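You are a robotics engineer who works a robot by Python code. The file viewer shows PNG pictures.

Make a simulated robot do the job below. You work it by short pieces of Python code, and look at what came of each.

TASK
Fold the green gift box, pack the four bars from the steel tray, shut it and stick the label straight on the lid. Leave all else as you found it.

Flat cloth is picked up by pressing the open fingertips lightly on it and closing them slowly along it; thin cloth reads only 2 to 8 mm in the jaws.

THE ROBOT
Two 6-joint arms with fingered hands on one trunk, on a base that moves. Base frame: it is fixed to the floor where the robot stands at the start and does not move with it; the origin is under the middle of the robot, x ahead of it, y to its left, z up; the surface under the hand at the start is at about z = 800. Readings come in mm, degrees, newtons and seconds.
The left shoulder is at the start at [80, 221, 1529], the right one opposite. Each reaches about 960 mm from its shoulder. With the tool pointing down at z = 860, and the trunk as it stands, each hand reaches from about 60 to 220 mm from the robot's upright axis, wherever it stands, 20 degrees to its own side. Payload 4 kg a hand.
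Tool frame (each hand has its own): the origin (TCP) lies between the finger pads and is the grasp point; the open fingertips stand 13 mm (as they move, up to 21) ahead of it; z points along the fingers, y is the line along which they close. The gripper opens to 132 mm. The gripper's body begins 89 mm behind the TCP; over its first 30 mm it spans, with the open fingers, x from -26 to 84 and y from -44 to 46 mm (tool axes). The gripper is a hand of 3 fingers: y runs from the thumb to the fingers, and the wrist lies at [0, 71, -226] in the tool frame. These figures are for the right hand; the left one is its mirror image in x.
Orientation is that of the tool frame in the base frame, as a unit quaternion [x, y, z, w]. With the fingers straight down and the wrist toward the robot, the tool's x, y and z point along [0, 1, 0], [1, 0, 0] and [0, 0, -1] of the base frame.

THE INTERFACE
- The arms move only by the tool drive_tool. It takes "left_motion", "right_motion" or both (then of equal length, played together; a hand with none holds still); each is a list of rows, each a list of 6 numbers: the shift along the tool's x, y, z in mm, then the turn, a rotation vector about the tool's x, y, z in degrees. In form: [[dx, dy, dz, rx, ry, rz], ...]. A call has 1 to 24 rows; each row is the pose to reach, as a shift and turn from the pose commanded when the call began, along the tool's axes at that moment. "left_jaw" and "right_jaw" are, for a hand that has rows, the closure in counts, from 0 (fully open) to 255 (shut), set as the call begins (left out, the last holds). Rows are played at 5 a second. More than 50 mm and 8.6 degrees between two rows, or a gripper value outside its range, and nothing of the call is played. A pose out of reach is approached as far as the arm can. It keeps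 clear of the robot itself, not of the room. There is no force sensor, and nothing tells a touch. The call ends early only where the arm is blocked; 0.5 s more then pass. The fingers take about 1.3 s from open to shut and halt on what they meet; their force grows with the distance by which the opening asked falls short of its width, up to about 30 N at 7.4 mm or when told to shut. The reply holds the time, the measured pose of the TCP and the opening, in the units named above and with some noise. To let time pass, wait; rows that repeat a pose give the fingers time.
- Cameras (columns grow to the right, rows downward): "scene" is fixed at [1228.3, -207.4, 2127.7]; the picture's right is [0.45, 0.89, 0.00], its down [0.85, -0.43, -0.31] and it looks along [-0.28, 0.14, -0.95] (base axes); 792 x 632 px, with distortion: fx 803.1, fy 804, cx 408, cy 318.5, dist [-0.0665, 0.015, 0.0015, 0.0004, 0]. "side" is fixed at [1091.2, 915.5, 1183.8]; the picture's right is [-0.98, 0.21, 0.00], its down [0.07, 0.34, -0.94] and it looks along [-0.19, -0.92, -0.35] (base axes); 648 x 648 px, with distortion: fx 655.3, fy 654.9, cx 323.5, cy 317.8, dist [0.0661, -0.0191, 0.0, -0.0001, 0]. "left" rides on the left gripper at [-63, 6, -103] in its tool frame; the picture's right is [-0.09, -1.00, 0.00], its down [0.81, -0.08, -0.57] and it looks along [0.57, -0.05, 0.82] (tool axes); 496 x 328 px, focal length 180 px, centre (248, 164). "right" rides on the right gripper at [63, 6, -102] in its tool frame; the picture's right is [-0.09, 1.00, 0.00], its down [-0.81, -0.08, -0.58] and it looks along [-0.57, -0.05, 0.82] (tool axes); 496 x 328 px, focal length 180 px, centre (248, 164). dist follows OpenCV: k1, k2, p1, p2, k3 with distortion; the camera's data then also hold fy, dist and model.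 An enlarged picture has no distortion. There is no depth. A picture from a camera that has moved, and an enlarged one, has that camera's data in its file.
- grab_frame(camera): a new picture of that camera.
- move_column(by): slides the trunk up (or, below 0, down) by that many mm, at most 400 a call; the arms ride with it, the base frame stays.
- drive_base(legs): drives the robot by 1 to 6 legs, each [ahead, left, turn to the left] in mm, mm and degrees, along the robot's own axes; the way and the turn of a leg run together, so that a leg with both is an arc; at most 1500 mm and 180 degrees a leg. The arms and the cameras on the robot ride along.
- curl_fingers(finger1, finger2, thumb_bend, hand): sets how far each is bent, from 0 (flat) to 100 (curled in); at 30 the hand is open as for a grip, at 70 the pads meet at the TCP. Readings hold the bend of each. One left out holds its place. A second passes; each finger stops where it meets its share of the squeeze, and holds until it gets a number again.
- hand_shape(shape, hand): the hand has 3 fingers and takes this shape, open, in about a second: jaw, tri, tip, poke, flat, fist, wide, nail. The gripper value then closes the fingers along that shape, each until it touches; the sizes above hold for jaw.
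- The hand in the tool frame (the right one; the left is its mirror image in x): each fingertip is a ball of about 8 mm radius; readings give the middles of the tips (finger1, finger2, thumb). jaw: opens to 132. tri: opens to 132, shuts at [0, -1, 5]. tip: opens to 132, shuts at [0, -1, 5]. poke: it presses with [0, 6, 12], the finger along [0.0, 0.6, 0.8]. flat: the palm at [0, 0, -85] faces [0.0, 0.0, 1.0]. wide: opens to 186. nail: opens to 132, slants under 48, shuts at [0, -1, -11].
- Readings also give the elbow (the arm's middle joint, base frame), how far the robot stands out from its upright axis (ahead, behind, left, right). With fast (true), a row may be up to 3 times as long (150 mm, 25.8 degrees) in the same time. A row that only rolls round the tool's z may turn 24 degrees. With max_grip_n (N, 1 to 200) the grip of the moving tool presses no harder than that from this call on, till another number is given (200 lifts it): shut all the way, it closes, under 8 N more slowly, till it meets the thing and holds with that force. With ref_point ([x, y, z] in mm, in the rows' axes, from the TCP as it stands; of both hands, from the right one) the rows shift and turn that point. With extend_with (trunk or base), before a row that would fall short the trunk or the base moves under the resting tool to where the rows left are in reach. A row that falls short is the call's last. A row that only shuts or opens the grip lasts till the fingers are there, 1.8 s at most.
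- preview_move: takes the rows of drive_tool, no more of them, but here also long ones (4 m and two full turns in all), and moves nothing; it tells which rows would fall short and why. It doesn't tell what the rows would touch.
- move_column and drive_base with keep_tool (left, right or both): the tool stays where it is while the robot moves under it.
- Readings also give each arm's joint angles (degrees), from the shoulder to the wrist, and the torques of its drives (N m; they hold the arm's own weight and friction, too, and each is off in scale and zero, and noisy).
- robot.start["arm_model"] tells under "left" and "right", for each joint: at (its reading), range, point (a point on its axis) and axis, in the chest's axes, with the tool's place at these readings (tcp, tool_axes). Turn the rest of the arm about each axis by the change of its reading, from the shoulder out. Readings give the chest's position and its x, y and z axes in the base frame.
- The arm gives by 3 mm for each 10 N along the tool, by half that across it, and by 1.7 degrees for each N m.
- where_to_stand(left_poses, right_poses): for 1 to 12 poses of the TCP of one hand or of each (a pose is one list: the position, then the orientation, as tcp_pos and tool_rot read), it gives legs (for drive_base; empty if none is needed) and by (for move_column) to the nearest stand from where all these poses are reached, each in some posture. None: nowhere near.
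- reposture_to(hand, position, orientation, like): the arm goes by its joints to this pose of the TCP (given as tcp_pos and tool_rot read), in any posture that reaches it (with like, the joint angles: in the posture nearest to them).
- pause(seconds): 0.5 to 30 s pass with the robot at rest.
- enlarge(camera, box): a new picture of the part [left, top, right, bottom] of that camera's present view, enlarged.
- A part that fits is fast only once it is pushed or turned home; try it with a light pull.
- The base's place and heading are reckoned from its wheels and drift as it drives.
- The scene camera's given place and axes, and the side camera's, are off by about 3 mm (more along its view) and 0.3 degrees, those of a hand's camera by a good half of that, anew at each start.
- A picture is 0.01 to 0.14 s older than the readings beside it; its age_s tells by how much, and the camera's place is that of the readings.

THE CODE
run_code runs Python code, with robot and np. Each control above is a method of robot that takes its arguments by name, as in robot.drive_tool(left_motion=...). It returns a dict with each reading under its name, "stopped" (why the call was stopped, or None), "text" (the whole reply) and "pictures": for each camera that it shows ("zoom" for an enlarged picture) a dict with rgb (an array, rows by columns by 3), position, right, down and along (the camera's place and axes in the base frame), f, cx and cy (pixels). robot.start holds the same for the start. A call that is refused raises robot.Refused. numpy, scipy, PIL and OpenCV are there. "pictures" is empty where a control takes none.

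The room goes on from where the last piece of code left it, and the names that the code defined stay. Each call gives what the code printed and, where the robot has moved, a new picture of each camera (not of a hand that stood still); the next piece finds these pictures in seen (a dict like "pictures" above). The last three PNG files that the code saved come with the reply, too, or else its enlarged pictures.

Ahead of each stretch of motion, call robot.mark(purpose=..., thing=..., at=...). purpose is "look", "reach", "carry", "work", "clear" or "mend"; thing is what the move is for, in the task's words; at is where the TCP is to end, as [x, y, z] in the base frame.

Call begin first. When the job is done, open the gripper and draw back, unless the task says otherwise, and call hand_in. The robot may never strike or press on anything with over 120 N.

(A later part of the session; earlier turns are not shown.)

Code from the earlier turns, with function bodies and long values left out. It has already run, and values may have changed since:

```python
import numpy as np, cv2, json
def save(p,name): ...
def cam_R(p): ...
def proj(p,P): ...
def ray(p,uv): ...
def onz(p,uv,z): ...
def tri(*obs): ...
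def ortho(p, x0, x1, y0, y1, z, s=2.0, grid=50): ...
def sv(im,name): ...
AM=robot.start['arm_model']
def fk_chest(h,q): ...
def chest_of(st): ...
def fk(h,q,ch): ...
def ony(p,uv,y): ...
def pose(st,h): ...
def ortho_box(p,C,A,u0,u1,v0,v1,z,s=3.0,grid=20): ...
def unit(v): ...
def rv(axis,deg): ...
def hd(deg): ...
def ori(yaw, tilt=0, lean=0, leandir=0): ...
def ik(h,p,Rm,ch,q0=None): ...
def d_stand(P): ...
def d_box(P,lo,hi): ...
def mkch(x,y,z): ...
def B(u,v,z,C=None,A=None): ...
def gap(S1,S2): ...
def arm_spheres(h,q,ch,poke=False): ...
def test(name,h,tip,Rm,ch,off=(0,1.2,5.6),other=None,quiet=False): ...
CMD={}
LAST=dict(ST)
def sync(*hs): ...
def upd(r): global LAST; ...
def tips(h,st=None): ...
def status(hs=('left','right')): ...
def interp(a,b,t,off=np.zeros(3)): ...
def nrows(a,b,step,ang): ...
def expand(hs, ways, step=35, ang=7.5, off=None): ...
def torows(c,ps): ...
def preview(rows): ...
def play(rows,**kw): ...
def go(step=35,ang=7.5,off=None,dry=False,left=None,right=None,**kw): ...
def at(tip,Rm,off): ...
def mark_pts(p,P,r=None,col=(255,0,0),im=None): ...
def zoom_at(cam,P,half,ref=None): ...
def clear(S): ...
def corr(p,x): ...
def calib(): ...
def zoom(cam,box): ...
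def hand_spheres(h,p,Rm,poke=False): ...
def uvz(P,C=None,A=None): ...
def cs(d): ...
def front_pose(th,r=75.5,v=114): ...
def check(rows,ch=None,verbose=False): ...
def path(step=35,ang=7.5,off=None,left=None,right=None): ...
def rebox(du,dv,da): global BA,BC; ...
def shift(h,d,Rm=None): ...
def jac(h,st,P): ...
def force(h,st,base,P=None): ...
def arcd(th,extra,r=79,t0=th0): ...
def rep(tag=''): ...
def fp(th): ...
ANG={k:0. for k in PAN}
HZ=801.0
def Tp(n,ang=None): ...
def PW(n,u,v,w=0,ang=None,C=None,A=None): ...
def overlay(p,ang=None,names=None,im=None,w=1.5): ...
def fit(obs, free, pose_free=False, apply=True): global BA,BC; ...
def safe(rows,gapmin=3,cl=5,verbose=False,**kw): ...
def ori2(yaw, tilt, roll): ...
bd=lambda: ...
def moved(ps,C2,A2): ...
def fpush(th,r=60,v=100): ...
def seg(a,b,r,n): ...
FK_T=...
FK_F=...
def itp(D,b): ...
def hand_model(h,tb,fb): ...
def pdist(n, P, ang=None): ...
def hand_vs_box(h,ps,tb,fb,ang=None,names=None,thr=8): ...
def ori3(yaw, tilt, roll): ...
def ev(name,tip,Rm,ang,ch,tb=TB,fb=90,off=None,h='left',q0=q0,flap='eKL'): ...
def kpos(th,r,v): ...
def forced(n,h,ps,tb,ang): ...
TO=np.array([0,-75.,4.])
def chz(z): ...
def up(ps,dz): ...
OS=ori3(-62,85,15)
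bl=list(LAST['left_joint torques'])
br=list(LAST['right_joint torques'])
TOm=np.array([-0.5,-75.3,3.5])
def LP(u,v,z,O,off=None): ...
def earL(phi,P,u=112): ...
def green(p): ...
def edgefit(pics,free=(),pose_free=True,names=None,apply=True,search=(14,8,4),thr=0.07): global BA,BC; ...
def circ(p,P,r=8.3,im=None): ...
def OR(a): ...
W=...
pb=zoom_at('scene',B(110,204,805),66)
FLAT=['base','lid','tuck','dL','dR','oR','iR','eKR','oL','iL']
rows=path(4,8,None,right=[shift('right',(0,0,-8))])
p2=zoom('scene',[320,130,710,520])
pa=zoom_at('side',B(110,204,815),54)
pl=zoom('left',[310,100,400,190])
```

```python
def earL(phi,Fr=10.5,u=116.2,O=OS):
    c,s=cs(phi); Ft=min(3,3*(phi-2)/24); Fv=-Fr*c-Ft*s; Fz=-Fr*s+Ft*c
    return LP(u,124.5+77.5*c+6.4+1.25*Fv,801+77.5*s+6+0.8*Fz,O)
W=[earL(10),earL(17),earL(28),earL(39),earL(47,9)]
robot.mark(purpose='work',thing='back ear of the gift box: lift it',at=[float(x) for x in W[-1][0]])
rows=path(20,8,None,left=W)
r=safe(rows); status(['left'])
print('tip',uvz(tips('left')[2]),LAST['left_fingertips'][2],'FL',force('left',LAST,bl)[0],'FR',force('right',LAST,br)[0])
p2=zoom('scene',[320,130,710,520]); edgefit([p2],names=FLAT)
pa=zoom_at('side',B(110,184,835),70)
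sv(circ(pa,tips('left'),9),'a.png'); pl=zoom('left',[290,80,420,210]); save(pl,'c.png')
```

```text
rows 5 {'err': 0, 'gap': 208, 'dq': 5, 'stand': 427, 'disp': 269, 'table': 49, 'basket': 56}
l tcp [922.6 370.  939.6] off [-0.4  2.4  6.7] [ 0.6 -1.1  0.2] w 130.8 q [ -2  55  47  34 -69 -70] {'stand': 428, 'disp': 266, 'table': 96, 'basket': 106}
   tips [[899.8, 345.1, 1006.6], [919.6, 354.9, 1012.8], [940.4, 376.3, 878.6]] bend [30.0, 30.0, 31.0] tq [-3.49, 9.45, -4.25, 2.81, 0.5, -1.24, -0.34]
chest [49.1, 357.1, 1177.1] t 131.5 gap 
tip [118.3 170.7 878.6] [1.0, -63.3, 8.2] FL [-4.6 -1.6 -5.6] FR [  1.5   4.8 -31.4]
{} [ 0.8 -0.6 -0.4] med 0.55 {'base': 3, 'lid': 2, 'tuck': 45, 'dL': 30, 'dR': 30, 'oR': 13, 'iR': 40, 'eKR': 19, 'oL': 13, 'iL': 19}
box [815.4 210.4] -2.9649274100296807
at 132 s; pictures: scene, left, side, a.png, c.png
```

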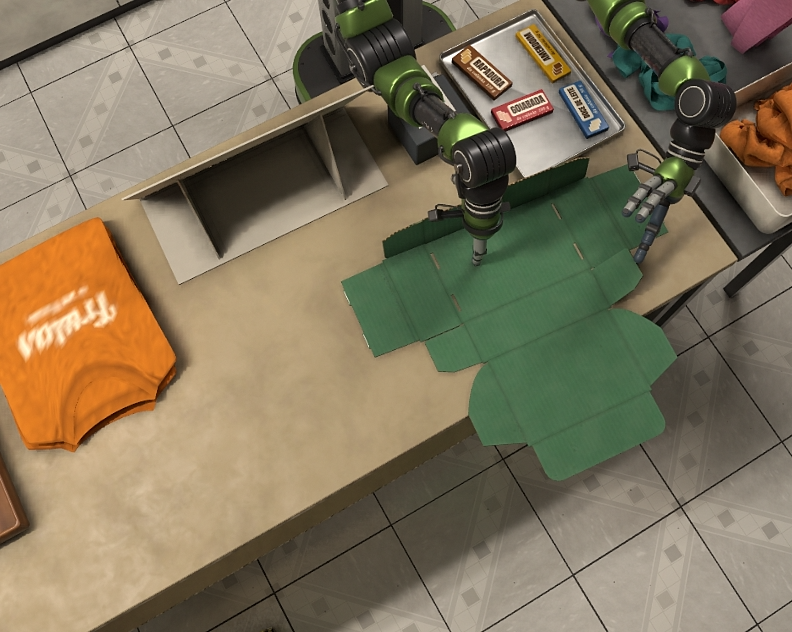

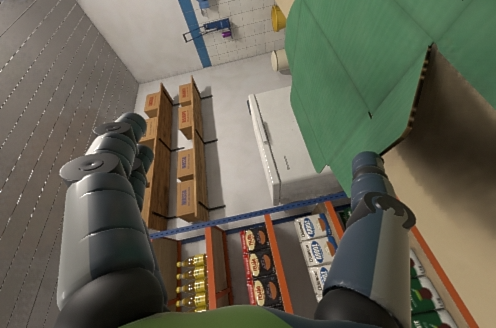

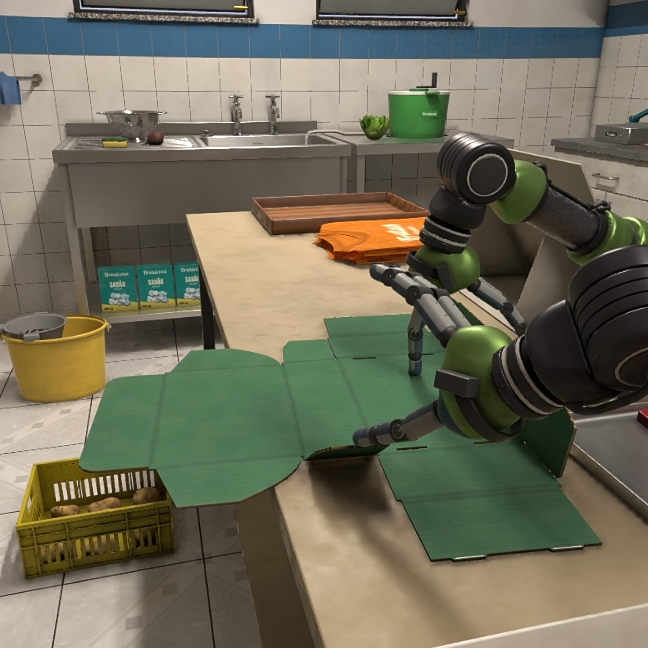

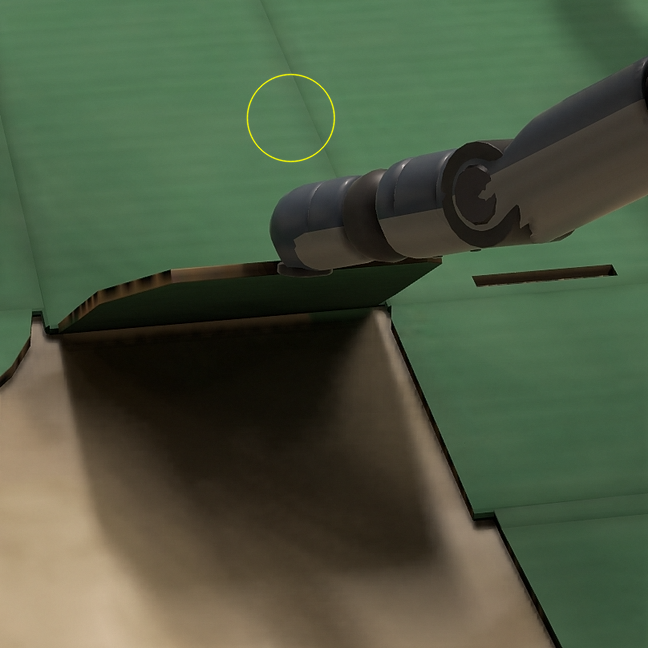

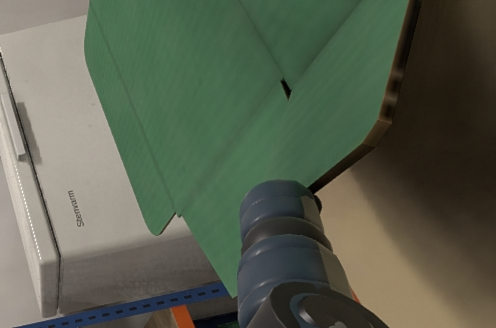

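```python
g=robot.grab_frame(camera='left'); print([k for k in g if k!='pictures'])
if 'left_tcp_pos' in g:
    upd(g); status(['left']); print('tip',uvz(tips('left')[2]),LAST['left_fingertips'][2],'FL',force('left',LAST,bl)[0])
pa=zoom_at('side',B(110,184,835),70); pb=zoom_at('scene',B(110,184,835),66)
a1=tri((pa,(172,272)),(pb,proj(pb,PW('eKL',143,202,0,{**ANG,'eKL':38}))[0]))
for a in (34,36,38,40,42): print(a,proj(pa,PW('eKL',143,202,1.5,{**ANG,'eKL':a})))
sv(circ(pa,tips('left'),9),'a.png'); sv(overlay(pb,{**ANG,'eKL':38}),'b.png')
```

```text
['stopped', 'text', 'taken']
34 [[174.  307.4]]
36 [[172.8 294. ]]
38 [[171.5 280.6]]
40 [[170.2 267.4]]
42 [[168.8 254.2]]
at 132 s; pictures: a.png, b.png
```

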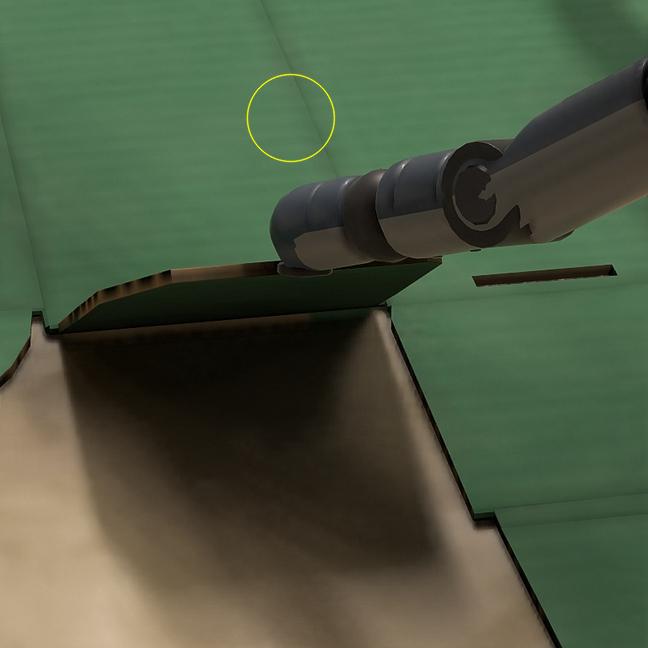

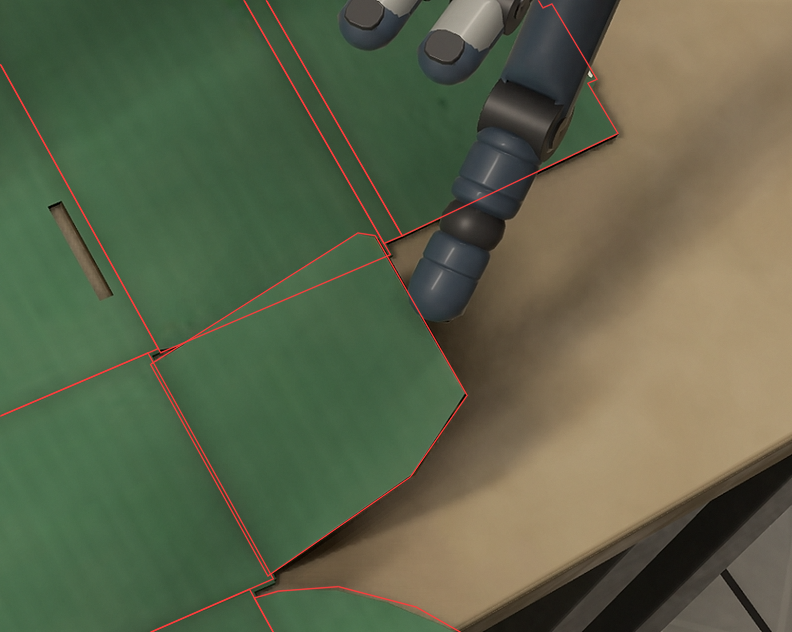

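```python
print(FK_F); print(AM['left']['range'])
def kp(th,r,v,w):
    c,s=cs(th); return B(81+r*c-w*s,v,HZ+r*s+w*c)
ch=chest_of(LAST); qL=np.array(LAST['left_joint angles'],float); qR=np.array(LAST['right_joint angles'],float)
A0={**ANG,'eKL':25}
for nm,P,O,K,e in [('out',B(120,208,840),ori3(-60,85,16),0,25),('low',B(126,198,813),ori3(-56,86,18),0,25),('in',B(143,144,812),ori3(-52,87,22),4,48),
                 ('20',kp(20,62,144,6),ori3(-57,88,28),20,50),('40',kp(40,62,144,6),ori3(-66,88,40),40,52),('60',kp(60,62,144,6),ori3(-74,86,50),60,54),('80',kp(80,62,144,6),ori3(-80,84,60),80,55),
                 ('back',kp(38,55,144,-12),ori3(-68,90,42),40,25),('trans',kp(38,50,110,-12),ori3(-70,92,45),40,25)]:
    ev(nm,P,O,{**ANG,'K':K,'eKL':e},ch,tb=30,fb=30,off=TOm,q0=qL)
for u,v,y,t in ((-15,30,170,25),(-15,20,175,23),(-20,25,178,25)):
    ev(f'R {u} {v}',B(u,v,811),ori(y,t),{**ANG,'K':90},ch,tb=30,fb=30,off=TO,h='right',q0=qR,flap=None)
```

```text
{30: ((59.5, -49), (70, -16), (74, 5)), 50: ((52, -44), (48, -13), (40, 5)), 70: ((42, -42), (23, -11), (8.4, 5.3)), 79: ((38, -41), (13, -14), (-6.8, -6)), 90: ((33, -41), (1, -21), (-19, -27))}
[[-107.0, 107.0], [-66.0, 124.0], [0.0, 0.0], [2.0, 147.0], [-164.0, 164.0], [-115.0, 115.0], [-172.0, 172.0]]
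out       e 0.0 [  0  56  40  35 -65 -74] w [ 803  579 1001] [440, 280, 69, 71] forced 0 {}
low       e 0.0 [ -2  53  42  34 -58 -72] w [791 558 968] [430, 264, 39, 56] forced 17 {}
in        e 0.0 [ -8  53  40  27 -49 -65] w [786 488 960] [396, 232, 35, 108] forced 49 {'thumb/table': 4, 'thumb/eKL': 0}
20        e 0.0 [ -7  51  45  30 -50 -73] w [780 498 966] [402, 233, 47, 101] forced 47 {'thumb/eKL': 1}
40        e 0.0 [ -6  48  51  36 -50 -91] w [770 515 966] [410, 236, 49, 87] forced 47 {'thumb/eKL': 1}
60        e 0.0 [  -4   45   56   41  -52 -106] w [760 531 969] [396, 241, 47, 76] forced 47 {'thumb/eKL': 2}
80        e 0.0 [  -3   42   61   47  -53 -121] w [745 545 961] [386, 233, 38, 61] forced 47 {'thumb/eKL': 2}
back      e 0.0 [  -5   50   42   44  -44 -102] w [778 523 935] [414, 243, 21, 66] forced 28 {'thumb/eKL': -5}
trans     e 0.0 [  -7   49   40   49  -40 -108] w [772 497 919] [401, 227, 9, 89] forced 47 {'thumb/K': -5, 'thumb/eKL': -11, 'body/eKL': 2}
R -15 30  e 0.0 [ -10   52   61   -5 -100 -162] w [ 767  247 1081] [64, 49, 85, 367] forced  {'thumb/table': 3, 'thumb/base': 0}
R -15 20  e 0.0 [  -9   50   66   -4  -99 -167] w [ 756  235 1080] [59, 36, 82, 381] forced  {'thumb/table': 3, 'thumb/base': 0}
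R -20 25  e 0.0 [  -9   51   64   -3 -100 -170] w [ 761  238 1081] [60, 42, 85, 377] forced  {'thumb/table': 3, 'thumb/base': 0}
at 132 s; pictures: none, as the robot has not moved
```

```python
from scipy.optimize import minimize
SH=np.array([128,577,1176.5]); WR=np.array([0,71,-226.])
def wallco(P,th):
    q=uvz(np.atleast_2d(P)); du=q[:,0]-81; dz=q[:,2]-HZ; c,s=cs(th); return np.c_[du*c+dz*s,q[:,1],-du*s+dz*c]
def dense(L,n=3): return np.array([c for c,r in L]),np.array([r for c,r in L])
def clampinfo(th,yaw,tilt,roll,r,v,tb,fb):
    O=ori3(yaw,tilt,roll); j2,tp=itp(FK_T,tb); p,_=at(kp(th,r,v,-10.5),O,(0,*tp)); M=hand_model('left',tb,fb); out={}
    W={k:(wallco(dense(L)[0]@O.T+p,th),dense(L)[1]) for k,L in M.items()}
    ft=wallco(np.array([[x,*itp(FK_F,fb)[2]] for x in (-12,12)])@O.T+p,th); d=ft[:,1]-124.5
    fa=np.degrees(np.arctan2(ft[:,2],d)-np.arcsin(np.clip(9.8/np.hypot(d,ft[:,2]),0,1))); i=np.argmin(fa+np.clip(ft[:,0]-74,0,99)*5)
    out['fa']=fa[i]; out['fr']=ft[i,0]; out['fd']=d[i]
    an={**ANG,'K':th,'eKL':-3,'lid':0}
    Pt,rt=dense(M['thumb']); Pt=Pt@O.T+p
    out['th_ear']=(pdist('eKL',Pt[2:],an)[0]-rt[2:]).min()
    out['th_w']=(W['thumb'][0][2:,2]+rt[2:])[(W['thumb'][0][2:,1]<205)&(W['thumb'][0][2:,0]<85)].max(initial=-20)
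    Pb,rb=dense(M['body']+M['cam']); Pb=Pb@O.T+p
    out['body']=min((pdist(n,Pb,an)[0]-rb).min() for n in ('eKL','dL','eFL'))
    Pf,rf=dense(M['fing']); Pf=Pf@O.T+p
    out['dust']=min((pdist(n,np.r_[Pf,Pt],an)[0]-np.r_[rf,rt]).min() for n in ('dL',))
    out['floor']=min((Pb[:,2]-rb).min(),(Pf[:,2]-rf).min())-803
    out['reach']=np.linalg.norm(p+O@WR-SH)
    return out,(p,O)
def cost(x,th,tb,fb):
    o,_=clampinfo(th,*x,tb,fb); h=lambda a:max(0,a)**2
    return .3*(o['fa']+4)**2+h(o['fr']-70)+h(22-o['fd'])+h(o['th_w']+3)+h(4-o['body'])+h(3-o['dust'])+h(12-o['floor'])+h(o['reach']-703)+.6*(72-x[3])+h(x[3]-72)+h(x[4]-116)+h(x[2]-100)*.2
for fb in (82,86,90):
  for tb in (44,50,56):
    line=''
    for th in (90,116):
        r=minimize(cost,[-84,80,th-20,55,112],args=(th,tb,fb),method='Nelder-Mead',options=dict(maxfev=350,xatol=.3,fatol=.05,initial_simplex=np.array([-84,80,th-20,55,112])+np.r_[np.zeros((1,5)),np.diag([8,-8,10,8,-6])]))
        o,ps=clampinfo(th,*r.x,tb,fb); q,e=ik('left',*ps,ch,np.array([-3,42,0,61,47,-53,-121.]))
        print(fb,tb,th,'c%.0f'%r.fun,r.x.round(),{k:int(round(v)) for k,v in o.items()},'e%.1f'%e,int(q[6]))
```

```text
82 44 90 c326 [-89.  37. 121.  40. 121.] {'fa': 20, 'fr': 34, 'fd': 30, 'th_ear': 1, 'th_w': -3, 'body': 4, 'dust': 2, 'floor': 19, 'reach': 706} e75.9 -171
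82 44 116 c128 [-106.   32.  109.   60.  120.] {'fa': 9, 'fr': 72, 'fd': 33, 'th_ear': 12, 'th_w': -14, 'body': -1, 'dust': 10, 'floor': 47, 'reach': 706} e80.5 -171
82 50 90 c181 [-88.  52. 117.  72. 121.] {'fa': 14, 'fr': 62, 'fd': 22, 'th_ear': 8, 'th_w': -20, 'body': 7, 'dust': 1, 'floor': 46, 'reach': 705} e58.1 -171
82 50 116 c53 [-100.   42.  108.   63.  119.] {'fa': 4, 'fr': 71, 'fd': 24, 'th_ear': 14, 'th_w': -16, 'body': 2, 'dust': 3, 'floor': 46, 'reach': 705} e60.0 -171
82 56 90 c57 [-87.  54. 107.  72. 121.] {'fa': -1, 'fr': 67, 'fd': 18, 'th_ear': 10, 'th_w': -20, 'body': 3, 'dust': 5, 'floor': 53, 'reach': 704} e30.6 -171
82 56 116 c72 [-91.  58. 111.  57. 121.] {'fa': -4, 'fr': 58, 'fd': 19, 'th_ear': 13, 'th_w': -15, 'body': 10, 'dust': 1, 'floor': 28, 'reach': 704} e52.3 -171
86 44 90 c224 [-91.  40. 115.  44. 120.] {'fa': 17, 'fr': 45, 'fd': 31, 'th_ear': 2, 'th_w': -4, 'body': 4, 'dust': 2, 'floor': 27, 'reach': 706} e61.8 -171
86 44 116 c60 [-104.   40.  102.   54.  118.] {'fa': 5, 'fr': 72, 'fd': 30, 'th_ear': 12, 'th_w': -14, 'body': 0, 'dust': 3, 'floor': 44, 'reach': 705} e52.4 -171
86 50 90 c80 [-89.  53. 109.  72. 119.] {'fa': 9, 'fr': 70, 'fd': 24, 'th_ear': 8, 'th_w': -20, 'body': 6, 'dust': 2, 'floor': 52, 'reach': 705} e41.1 -171
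86 50 116 c31 [-95.  53. 102.  48. 118.] {'fa': 1, 'fr': 59, 'fd': 24, 'th_ear': 12, 'th_w': -14, 'body': 3, 'dust': 2, 'floor': 32, 'reach': 704} e37.5 -171
86 56 90 c20 [-85.  62. 102.  64. 119.] {'fa': -5, 'fr': 62, 'fd': 20, 'th_ear': 7, 'th_w': -9, 'body': 19, 'dust': 2, 'floor': 30, 'reach': 703} e21.7 -171
86 56 116 c87 [-77.  65. 116.  56. 119.] {'fa': -3, 'fr': 58, 'fd': 19, 'th_ear': 9, 'th_w': -11, 'body': 14, 'dust': 0, 'floor': 11, 'reach': 673} e37.0 -171
90 44 90 c129 [-93.  47. 107.  57. 119.] {'fa': 13, 'fr': 63, 'fd': 32, 'th_ear': 2, 'th_w': -4, 'body': 6, 'dust': 1, 'floor': 42, 'reach': 705} e44.6 -171
90 44 116 c35 [-98.  51. 104.  49. 117.] {'fa': 2, 'fr': 64, 'fd': 32, 'th_ear': 9, 'th_w': -11, 'body': 3, 'dust': 1, 'floor': 33, 'reach': 704} e48.0 -171
90 50 90 c22 [-90.  53. 104.  65. 117.] {'fa': 3, 'fr': 70, 'fd': 26, 'th_ear': 5, 'th_w': -7, 'body': 4, 'dust': 3, 'floor': 50, 'reach': 704} e28.7 -171
90 50 116 c56 [-89.  68. 110.  67. 115.] {'fa': 1, 'fr': 71, 'fd': 26, 'th_ear': 8, 'th_w': -10, 'body': 19, 'dust': -2, 'floor': 12, 'reach': 696} e48.7 -171
90 56 90 c12 [-84.  65.  89.  53. 116.] {'fa': -4, 'fr': 55, 'fd': 22, 'th_ear': 5, 'th_w': -8, 'body': 20, 'dust': 2, 'floor': 19, 'reach': 699} e0.0 -167
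90 56 116 c37 [-84.  71.  83.  57. 118.] {'fa': -7, 'fr': 66, 'fd': 23, 'th_ear': 7, 'th_w': -8, 'body': 14, 'dust': -2, 'floor': 11, 'reach': 678} e0.0 -155
at 132 s; pictures: none, as the robot has not moved
```

```python
RH=at(B(-17,28,811),ori(170,25),TO)
cur=uvz(CMD['left'][0]+CMD['left'][1]@TOm); print(cur)
Lw=[LP(116,192,860,OS),LP(118,207,852,ori3(-61,85,15)),LP(120,213,832,ori3(-60,85,16)),LP(123,211,816,ori3(-58,86,17)),LP(124,208,813,ori3(-57,86,18))]
Rw=[shift('right',(0,0,3)),shift('right',(0,2,32)),up(RH,14),up(RH,0),up(RH,-21)]
robot.mark(purpose='reach',thing='back wall of the gift box, under its ear',at=[float(x) for x in Lw[-1][0]])
rows=path([25,30,30,20,11],8,None,left=Lw,right=Rw)
for a,b in zip(rows['left'],rows['right']): print(hand_vs_box('left',a,30,30,{**ANG,'eKL':25},thr=8),hand_vs_box('right',b,30,30,thr=8))
r=safe(rows); status()
print('tip',uvz(tips('left')[2]),LAST['left_fingertips'][2],'FL',force('left',LAST,bl)[0],'FR',force('right',LAST,br)[0])
p2=zoom('scene',[320,130,710,520]); edgefit([p2],names=FLAT)
pa=zoom_at('side',B(110,184,825),70); ANG['eKL']=24; edgefit([pa,p2],free=['eKL'],pose_free=False,names=['eKL'],search=(20,10,5))
sv(circ(pa,tips('left'),9,overlay(pa)),'a.png'); sv(overlay(p2),'b.png')
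```

```text
[114.1 174.7 860.1]
{} {'thumb/table': -15, 'thumb/base': -7}
{} {}
{} {}
{} {}
{} {}
{} {'thumb/table': 3, 'thumb/base': 0}
{'thumb/table': 7} {'thumb/table': -8, 'thumb/base': -8}
{'thumb/table': 5} {'thumb/table': -18, 'thumb/base': -8}
rows 8 {'err': 0, 'gap': 158, 'dq': 6, 'stand': 27, 'disp': 29, 'table': 39, 'basket': 46}
l tcp [929.4 398.3 889. ] off [-2.3  0.2  4.2] [-0.3 -0.2 -0.1] w 131.2 q [ -1  52  43  35 -60 -74] {'stand': 435, 'disp': 267, 'table': 41, 'basket': 48}
   tips [[906.1, 372.0, 955.2], [924.7, 383.3, 962.2], [948.7, 411.8, 817.4]] bend [30.0, 30.0, 27.0] tq [0.49, 15.8, -4.21, 4.72, 0.75, 0.79, -0.18]
r tcp [734.5 251.  841.8] off [-0.1  0.2 16.5] [-0.8 -3.9 -0.1] w 130.4 q [ -10   49   68   -7  -99 -162] {'stand': 64, 'disp': 29, 'table': 76, 'basket': 368}
   tips [[662.3, 251.8, 864.0], [667.9, 275.5, 863.7], [798.2, 238.9, 811.5]] bend [30.0, 30.0, 31.0] tq [-0.24, 4.73, 1.65, -4.12, 0.8, 1.94, 0.23]
chest [49.2, 355.8, 1177.0] t 135.5 gap 159
tip [122.7 208.  817.4] [0.3, -75.3, 3.7] FL [ 0.1  0.9 -0.7] FR [ 12.2   3.1 -34.9]
{} [0.  0.1 0. ] med 0.6 {'base': 2, 'lid': 2, 'tuck': 45, 'dL': 30, 'dR': 30, 'oR': 13, 'iR': 40, 'eKR': 19, 'oL': 12, 'iL': 21}
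box [815.4 210.5] -2.961824143446111
{'eKL': np.float64(26.9)} [] med 0.31 {'eKL': 19}
at 135 s; pictures: scene, right, left, side, a.png, b.png
```

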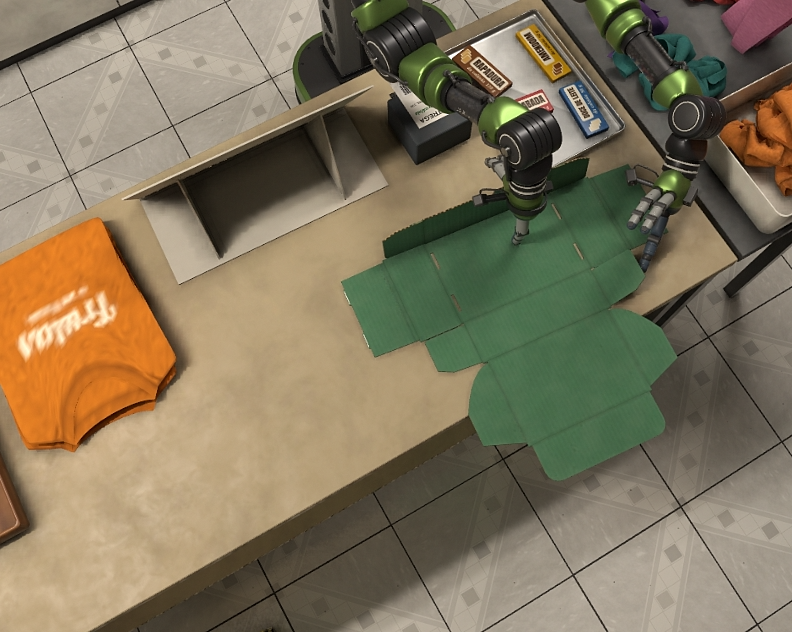

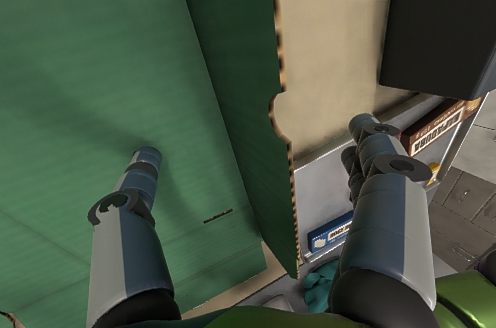

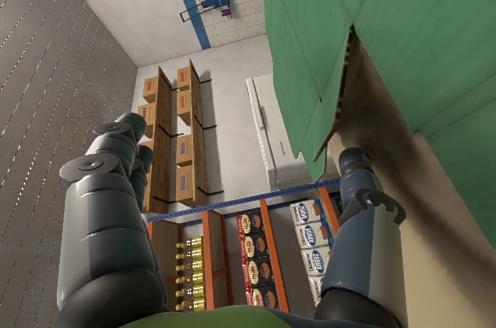

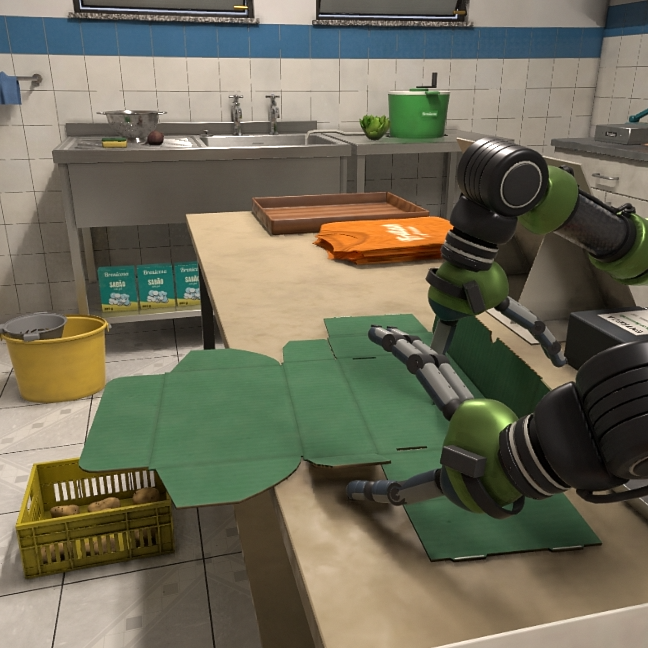

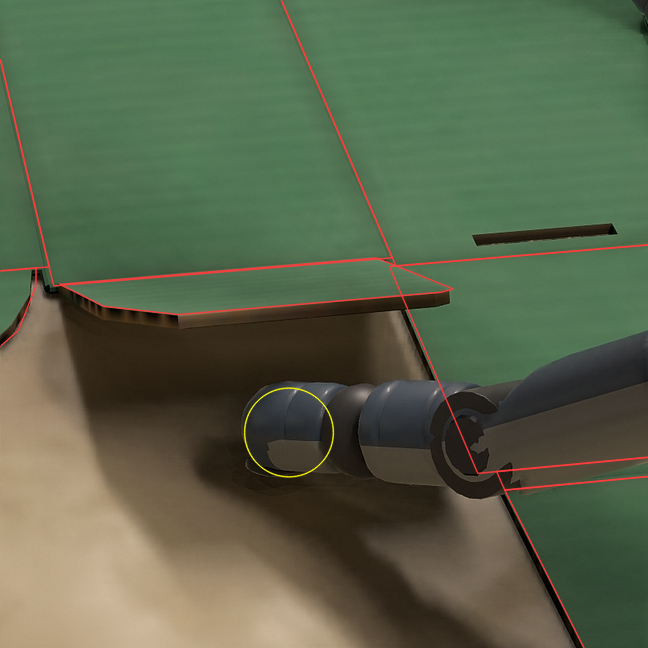

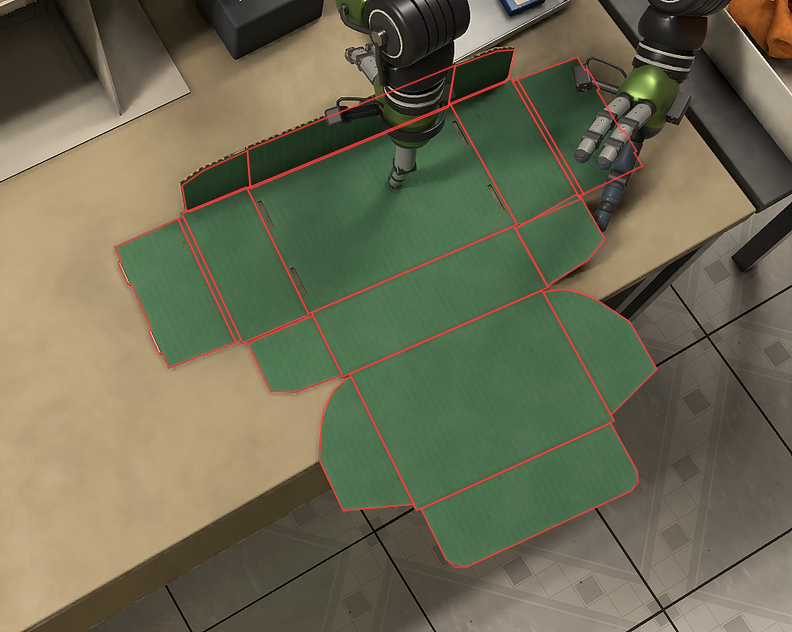

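```python
CO=np.array([0,2,-4.])
def LK(th,r,v,w,O,off=None): return at(kp(th,r,v,w)+CO,O,TOm if off is None else off)
Lw=[LP(134,178,808.5,ori3(-55,86,20)),LP(143,145,808.5,ori3(-52,87,22)),LK(20,62,142,6,ori3(-57,88,28)),LK(40,62,142,6,ori3(-66,88,40)),LK(60,62,142,6,ori3(-74,86,50)),LK(84,62,142,6,ori3(-80,84,62))]
robot.mark(purpose='work',thing='back wall of the gift box: fold it up',at=[float(x) for x in Lw[-1][0]])
rows=path([32,18,14,14,14,14],7.5,{'left':TOm},left=Lw)
r=safe(rows); status()
print('tip',uvz(tips('left')[2]),LAST['left_fingertips'][2],'FL',force('left',LAST,bl)[0],'FR',force('right',LAST,br)[0])
p2=zoom('scene',[320,130,710,520]); pd=zoom('side',[200,150,630,580])
sv(overlay(pd,{**ANG,'K':82,'eKL':50}),'a.png'); sv(overlay(p2,{**ANG,'K':82,'eKL':50}),'b.png')
```

```text
rows 15 {'err': 0, 'gap': 81, 'dq': 6, 'stand': 385, 'disp': 226, 'table': 30, 'basket': 56}
l tcp [839.2 338.1 898.3] off [ 0.2 -0.2  3.1] [-0.2 -0.2  0.3] w 131.2 q [  -3   39   64   47  -52 -122] {'stand': 383, 'disp': 224, 'table': 26, 'basket': 56}
   tips [[770.9, 317.9, 921.8], [781.9, 317.7, 941.9], [904.7, 348.7, 862.9]] bend [30.0, 30.0, 26.0] tq [-0.15, 14.42, -4.06, 4.86, 0.98, 0.83, -0.05]
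r tcp [737.6 250.8 840.4] off [ 3.   0.  15.1] [-0.7 -4.4  0.1] w 131.3 q [ -10   49   68   -7  -98 -162] {'stand': 64, 'disp': 26, 'table': 73, 'basket': 367}
   tips [[665.2, 251.2, 862.0], [670.7, 275.0, 861.8], [807.3, 238.8, 810.6]] bend [30.0, 30.0, 27.0] tq [-0.66, 4.19, 1.67, -3.92, 0.89, -1.87, 0.05]
chest [51.2, 356.6, 1175.9] t 139.1 gap 83
tip [ 82.  142.6 862.9] [-0.1, -75.0, 4.9] FL [ 0.8 -0.5 -0.4] FR [ -2.5   1.4 -27.7]
at 139 s; pictures: scene, right, left, side, a.png, b.png
```

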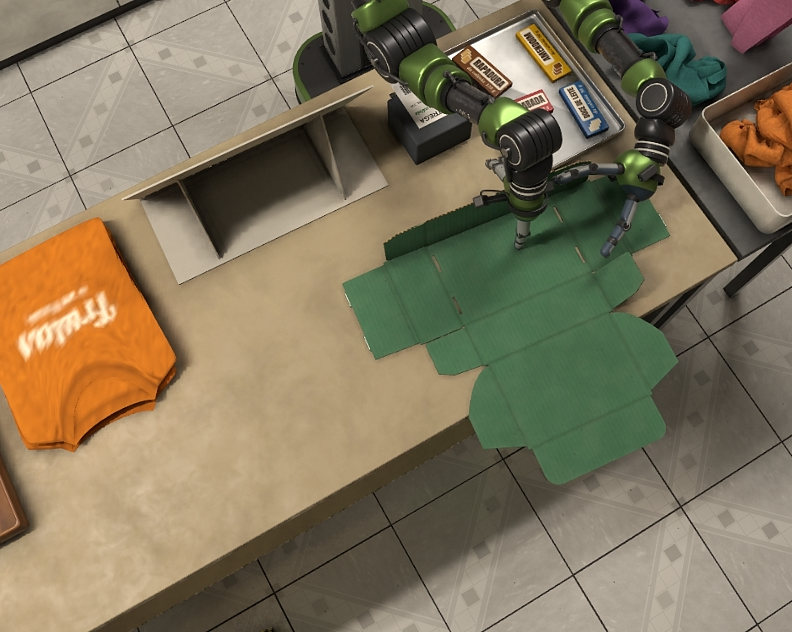

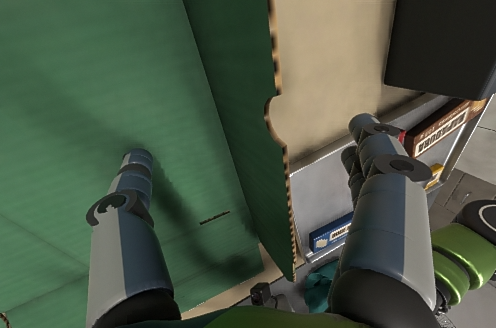

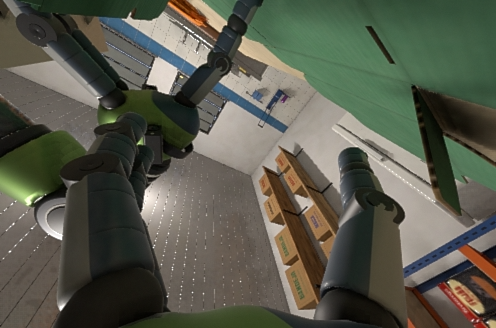

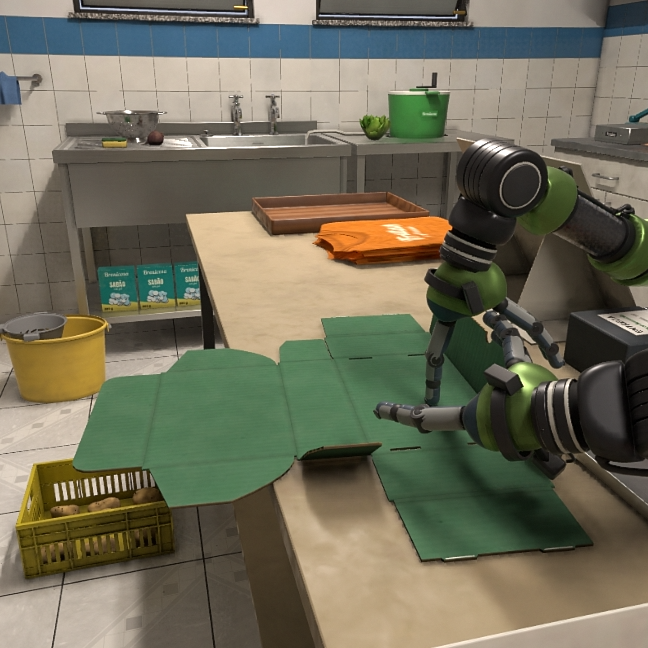

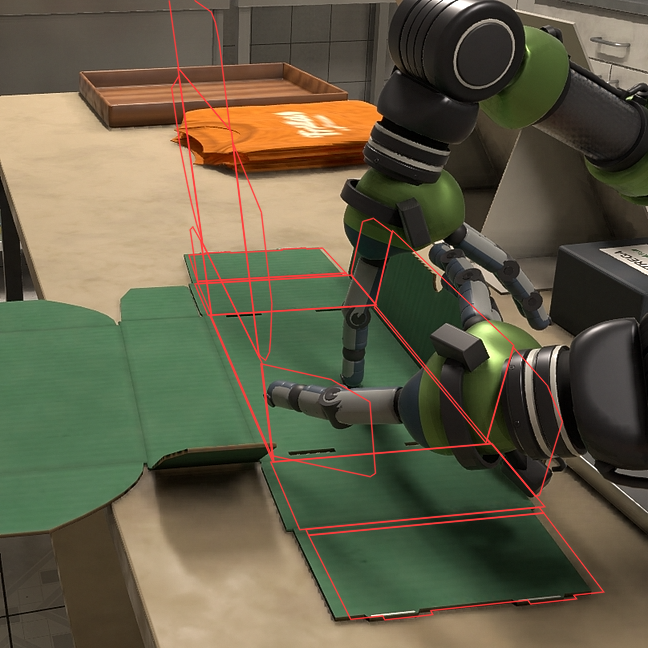

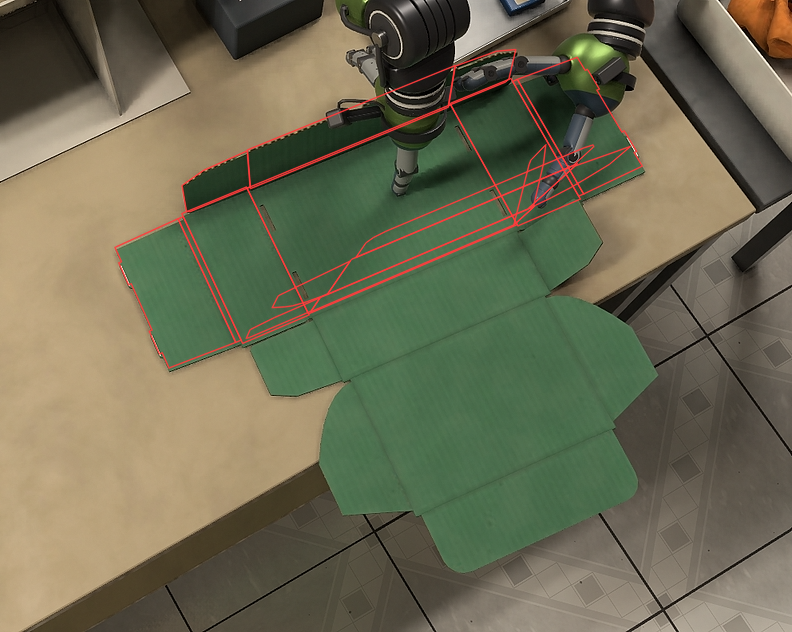

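```python
edgefit([p2],names=FLAT,search=(24,12,6,4))
pa=zoom_at('side',B(110,164,835),70); pb=zoom_at('scene',B(110,164,835),66); ANG['eKL']=42; edgefit([pa,pb],free=['eKL'],pose_free=False,names=['eKL'],search=(20,10,5))
sv(overlay(pa),'a.png'); sv(overlay(pb),'b.png')
print('R tip',uvz(tips('right')[2]))
def earpose(th,phi,tau,r=58,d=42):
    an={**ANG,'K':th,'eKL':phi}; P=PW('eKL',81+r,124.5+d,0,an); er=PW('eKL',82+r,124.5+d,0,an)-P; ed=PW('eKL',81+r,125.5+d,0,an)-P; n=PW('eKL',81+r,124.5+d,1,an)-P
    c,s=cs(tau); z=-ed*c+er*s; O=np.stack([np.cross(n,z),n,z],1); return (P-O@np.array([0,0,5.]),O),an
ch=chest_of(LAST); q=np.array(LAST['left_joint angles'],float)
SR=arm_spheres('right',LAST['right_joint angles'],ch)
for th,phi,tau in ((0,45,42),(0,45,48),(0,60,45),(20,62,30),(40,62,14),(60,62,-3),(75,62,-16),(86,62,-25)):
    ps,an=earpose(th,phi,tau); q,e=ik('left',*ps,ch,q); S=arm_spheres('left',q,ch)
    print(th,phi,tau,'e%.1f'%e,q[[0,1,3,4,5,6]].round().astype(int),S[0][0].round(),list(clear(S).values()),'gap',gap(S,SR),hand_vs_box('left',ps,68,68,an,thr=10))
```

```text
{} [ 6.  -0.5 -0.4] med 0.54 {'base': 1, 'lid': 2, 'tuck': 45, 'dL': 30, 'dR': 30, 'oR': 13, 'iR': 40, 'eKR': 19, 'oL': 12, 'iL': 27}
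box [821.4 210. ] -3.32315604871432
{'eKL': np.float64(40.1)} [] med 0.15 {'eKL': 40}
R tip [-15.8  27.9 810.6]
0 45 42 e4.1 [-12  70  12  -9 -52 -49] [ 813.  436. 1002.] [358, 241, 40, 156] gap 85 {'thumb/eKL': 2, 'fing/eKL': 2}
0 45 48 e0.0 [-13  62  28 -13 -57 -43] [801. 425. 991.] [353, 214, 31, 164] gap 78 {'thumb/table': 9, 'thumb/eKL': 2, 'fing/eKL': 2}
0 60 45 e3.8 [-17  71  12 -29 -56 -40] [ 802.  378. 1014.] [317, 211, 46, 187] gap 34 {'thumb/eKL': 2, 'fing/eKL': 2}
20 62 30 e0.0 [-17  55  45 -27 -63 -53] [ 774.  388. 1014.] [315, 185, 51, 182] gap 33 {'thumb/eKL': 2, 'fing/eKL': 2}
40 62 14 e0.0 [-16  47  59 -26 -61 -62] [ 742.  402. 1008.] [309, 173, 51, 175] gap 44 {'thumb/eKL': 2, 'fing/eKL': 2}
60 62 -3 e0.0 [-17  41  69 -27 -58 -69] [711. 406. 999.] [301, 160, 33, 174] gap 58 {'thumb/eKL': 2, 'fing/eKL': 2}
75 62 -16 e0.0 [-17  37  75 -31 -56 -72] [687. 404. 988.] [292, 145, 14, 175] gap 61 {'thumb/eKL': 2, 'fing/eKL': 2}
86 62 -25 e0.0 [-19  33  78 -35 -54 -72] [669. 399. 975.] [284, 125, 0, 177] gap 61 {'thumb/eKL': 2, 'fing/eKL': 2, 'cam/eFL': -1}
at 139 s; pictures: a.png, b.png
```

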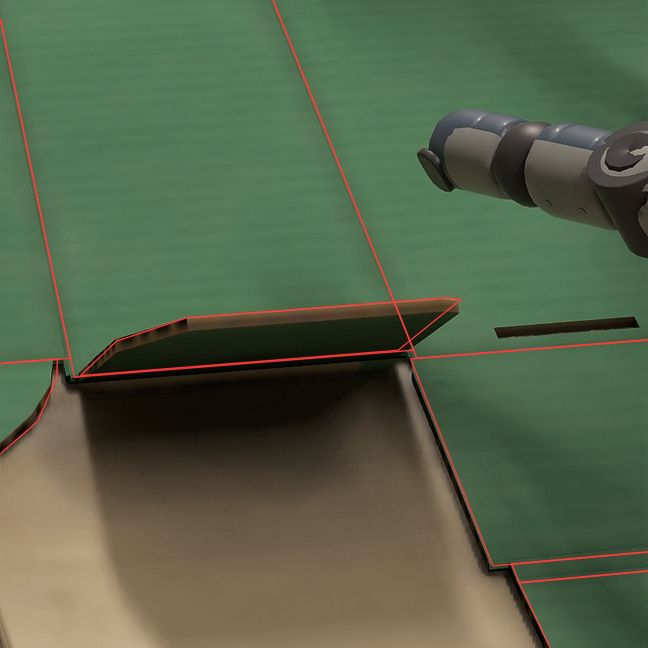

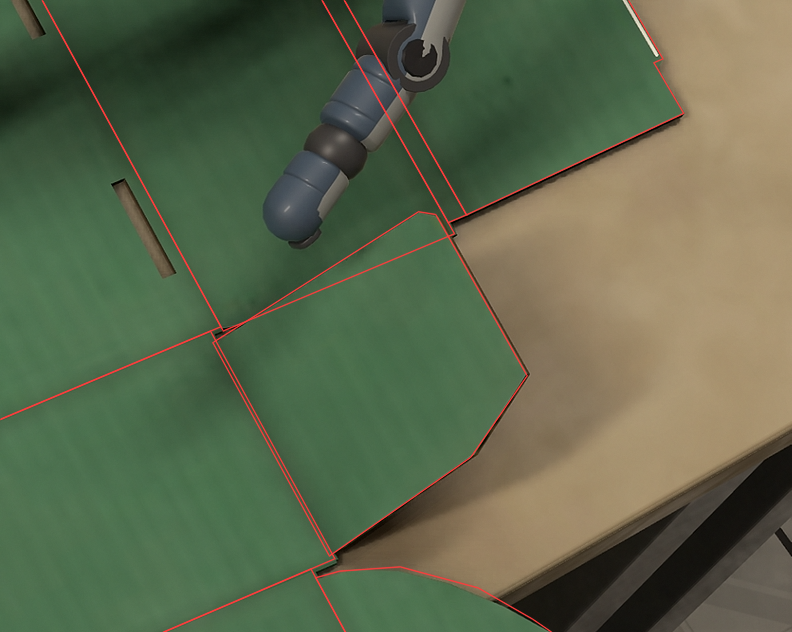

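```python
def co(ps,d=CO): return (ps[0]+d,ps[1])
GR,DD=55,48
G0,an0=earpose(0,41,49,GR,DD)
pre=(G0[0]-G0[1][:,2]*62,G0[1])
mid=interp(CMD['left'],pre,0.55,np.zeros(3)); mid=(mid[0]+np.array([-12,14,22]),mid[1])
Lw=[co(mid),co(pre),co(G0)]
rows=path([35,35,22],8,None,left=Lw); check(rows,verbose=True)
for i,a in enumerate(rows['left']):
    b=min(63,30+33*(i+1)/5); print(i,hand_vs_box('left',co(a,-CO),b,b,thr=10))
q=ik('left',*G0,ch,np.array(LAST['left_joint angles'],float))[0]
for th,phi,tau in ((8,55,42),(20,60,32),(40,60,13),(60,60,-7),(75,60,-23),(86,60,-36),(86,52,-34),(86,68,-36)):
    ps,an=earpose(th,phi,tau,GR,DD); q,e=ik('left',*ps,ch,q); S=arm_spheres('left',q,ch)
    print(th,phi,tau,'e%.1f'%e,q[[0,1,3,4,5,6]].round().astype(int),S[0][0].round(),list(clear(S).values()),'gap',gap(S,SR),hand_vs_box('left',ps,68,68,an,thr=22))
```

```text
0 | l e 0.0 dq 10 [  -3   38   67   40  -53 -112] [390, 233, 22, 60] gap 89
 1 | l e 0.0 dq 10 [  -4   37   70   32  -55 -102] [396, 240, 18, 68] gap 94
 2 | l e 0.0 dq  9 [ -4  37  73  25 -57 -93] [402, 240, 15, 77] gap 100
 3 | l e 0.0 dq  9 [ -4  37  75  19 -60 -84] [409, 238, 15, 89] gap 106
 4 | l e 0.0 dq  8 [ -5  37  76  13 -64 -77] [408, 236, 16, 101] gap 112
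 5 | l e 0.0 dq  7 [ -6  38  74   7 -66 -69] [398, 230, 22, 105] gap 114
 6 | l e 0.0 dq  7 [ -7  40  71   2 -69 -62] [389, 224, 31, 109] gap 117
 7 | l e 0.0 dq  7 [ -8  43  67  -2 -71 -55] [381, 219, 42, 114] gap 120
 8 | l e 0.0 dq  7 [-10  46  62  -6 -73 -49] [375, 215, 53, 121] gap 107
 9 | l e 0.0 dq  7 [-10  49  55  -7 -69 -47] [373, 214, 44, 131] gap 100
10 | l e 0.0 dq  9 [-11  53  46  -7 -64 -46] [373, 216, 36, 142] gap 96
11 | l e 0.0 dq 12 [-12  58  33  -8 -57 -44] [365, 216, 27, 154] gap 94
rows 12 {'err': 0, 'gap': 89, 'dq': 12, 'stand': 365, 'disp': 214, 'table': 15, 'basket': 60}
0 {}
1 {}
2 {}
3 {}
4 {}
5 {}
6 {}
7 {}
8 {}
9 {'thumb/eKL': 9}
10 {'thumb/eKL': 10, 'thumb/iL': 10}
11 {'thumb/table': 2, 'thumb/eKL': 10}
8 55 42 e0.0 [-15  57  40 -21 -62 -47] [ 784.  405. 1006.] [333, 196, 44, 171] gap 51 {'thumb/eKL': 2, 'fing/eKL': 2}
20 60 32 e0.0 [-16  52  50 -25 -63 -53] [ 765.  398. 1010.] [318, 183, 49, 175] gap 41 {'thumb/eKL': 2, 'fing/eKL': 2}
40 60 13 e0.0 [-15  46  61 -22 -62 -65] [ 741.  414. 1012.] [318, 181, 54, 167] gap 53 {'thumb/eKL': 2, 'fing/eKL': 2}
60 60 -7 e0.0 [-15  42  70 -23 -61 -75] [ 717.  418. 1011.] [310, 175, 38, 168] gap 59 {'thumb/eKL': 2, 'fing/eKL': 2}
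75 60 -23 e0.0 [-17  39  74 -26 -61 -81] [ 699.  411. 1010.] [297, 163, 25, 175] gap 59 {'thumb/eKL': 2, 'fing/eKL': 2, 'cam/eFL': 13}
86 60 -36 e0.0 [-18  38  76 -30 -63 -84] [ 688.  398. 1009.] [282, 151, 20, 184] gap 54 {'thumb/eKL': 2, 'fing/eKL': 2, 'cam/eFL': 5}
86 52 -34 e0.0 [-14  37  76 -20 -56 -93] [ 696.  433. 1002.] [317, 175, 17, 165] gap 76 {'thumb/eKL': 2, 'fing/eKL': 2}
86 68 -36 e0.0 [-21  39  75 -39 -68 -75] [ 680.  365. 1009.] [252, 128, 23, 202] gap 34 {'thumb/eKL': 2, 'fing/eKL': 2, 'cam/eFL': -7}
at 139 s; pictures: none, as the robot has not moved
```

```python
G1=(G0[0]+G0[1][:,1]*2,G0[1]); pre=(G1[0]-G1[1][:,2]*62,G1[1])
Lw=[co(mid),co(pre),co(G1)]
robot.mark(purpose='mend',thing='back ear of the gift box, as a handle for the back wall',at=[float(x) for x in G1[0]])
rows=path([35,35,22],8,None,left=Lw)
r=safe(rows,left_jaw=218,max_grip_n=30); status(['left'])
T=tips('left'); print('w of tips',pdist('eKL',T)[1],uvz(T))
pa=zoom_at('side',B(130,164,835),70); pb=zoom_at('scene',B(130,164,835),66)
sv(circ(pa,T,8.5,overlay(pa)),'a.png'); sv(circ(pb,T,8.5,overlay(pb)),'b.png')
```

```text
rows 12 {'err': 0, 'gap': 89, 'dq': 12, 'stand': 365, 'disp': 214, 'table': 15, 'basket': 60}
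l tcp [960.9 365.4 833.3] off [-1.9 -0.5  1.1] [-0.  -0.3 -0.1] w 18.9 q [-12  56  37  -8 -59 -44] {'stand': 364, 'disp': 213, 'table': 29, 'basket': 155}
   tips [[955.0, 345.1, 838.3], [972.3, 358.0, 849.9], [965.2, 374.5, 818.4]] bend [64.0, 65.0, 64.0] tq [-0.88, 15.0, -3.42, 5.67, 0.15, 0.82, -0.22]
chest [53.1, 355.4, 1177.7] t 142.9 gap 
w of tips [ 16.8  16.8 -17.7] [[125.6 142.6 838.3]
 [142.1 156.5 849.9]
 [134.  172.6 818.4]]
at 143 s; pictures: scene, left, side, a.png, b.png
```

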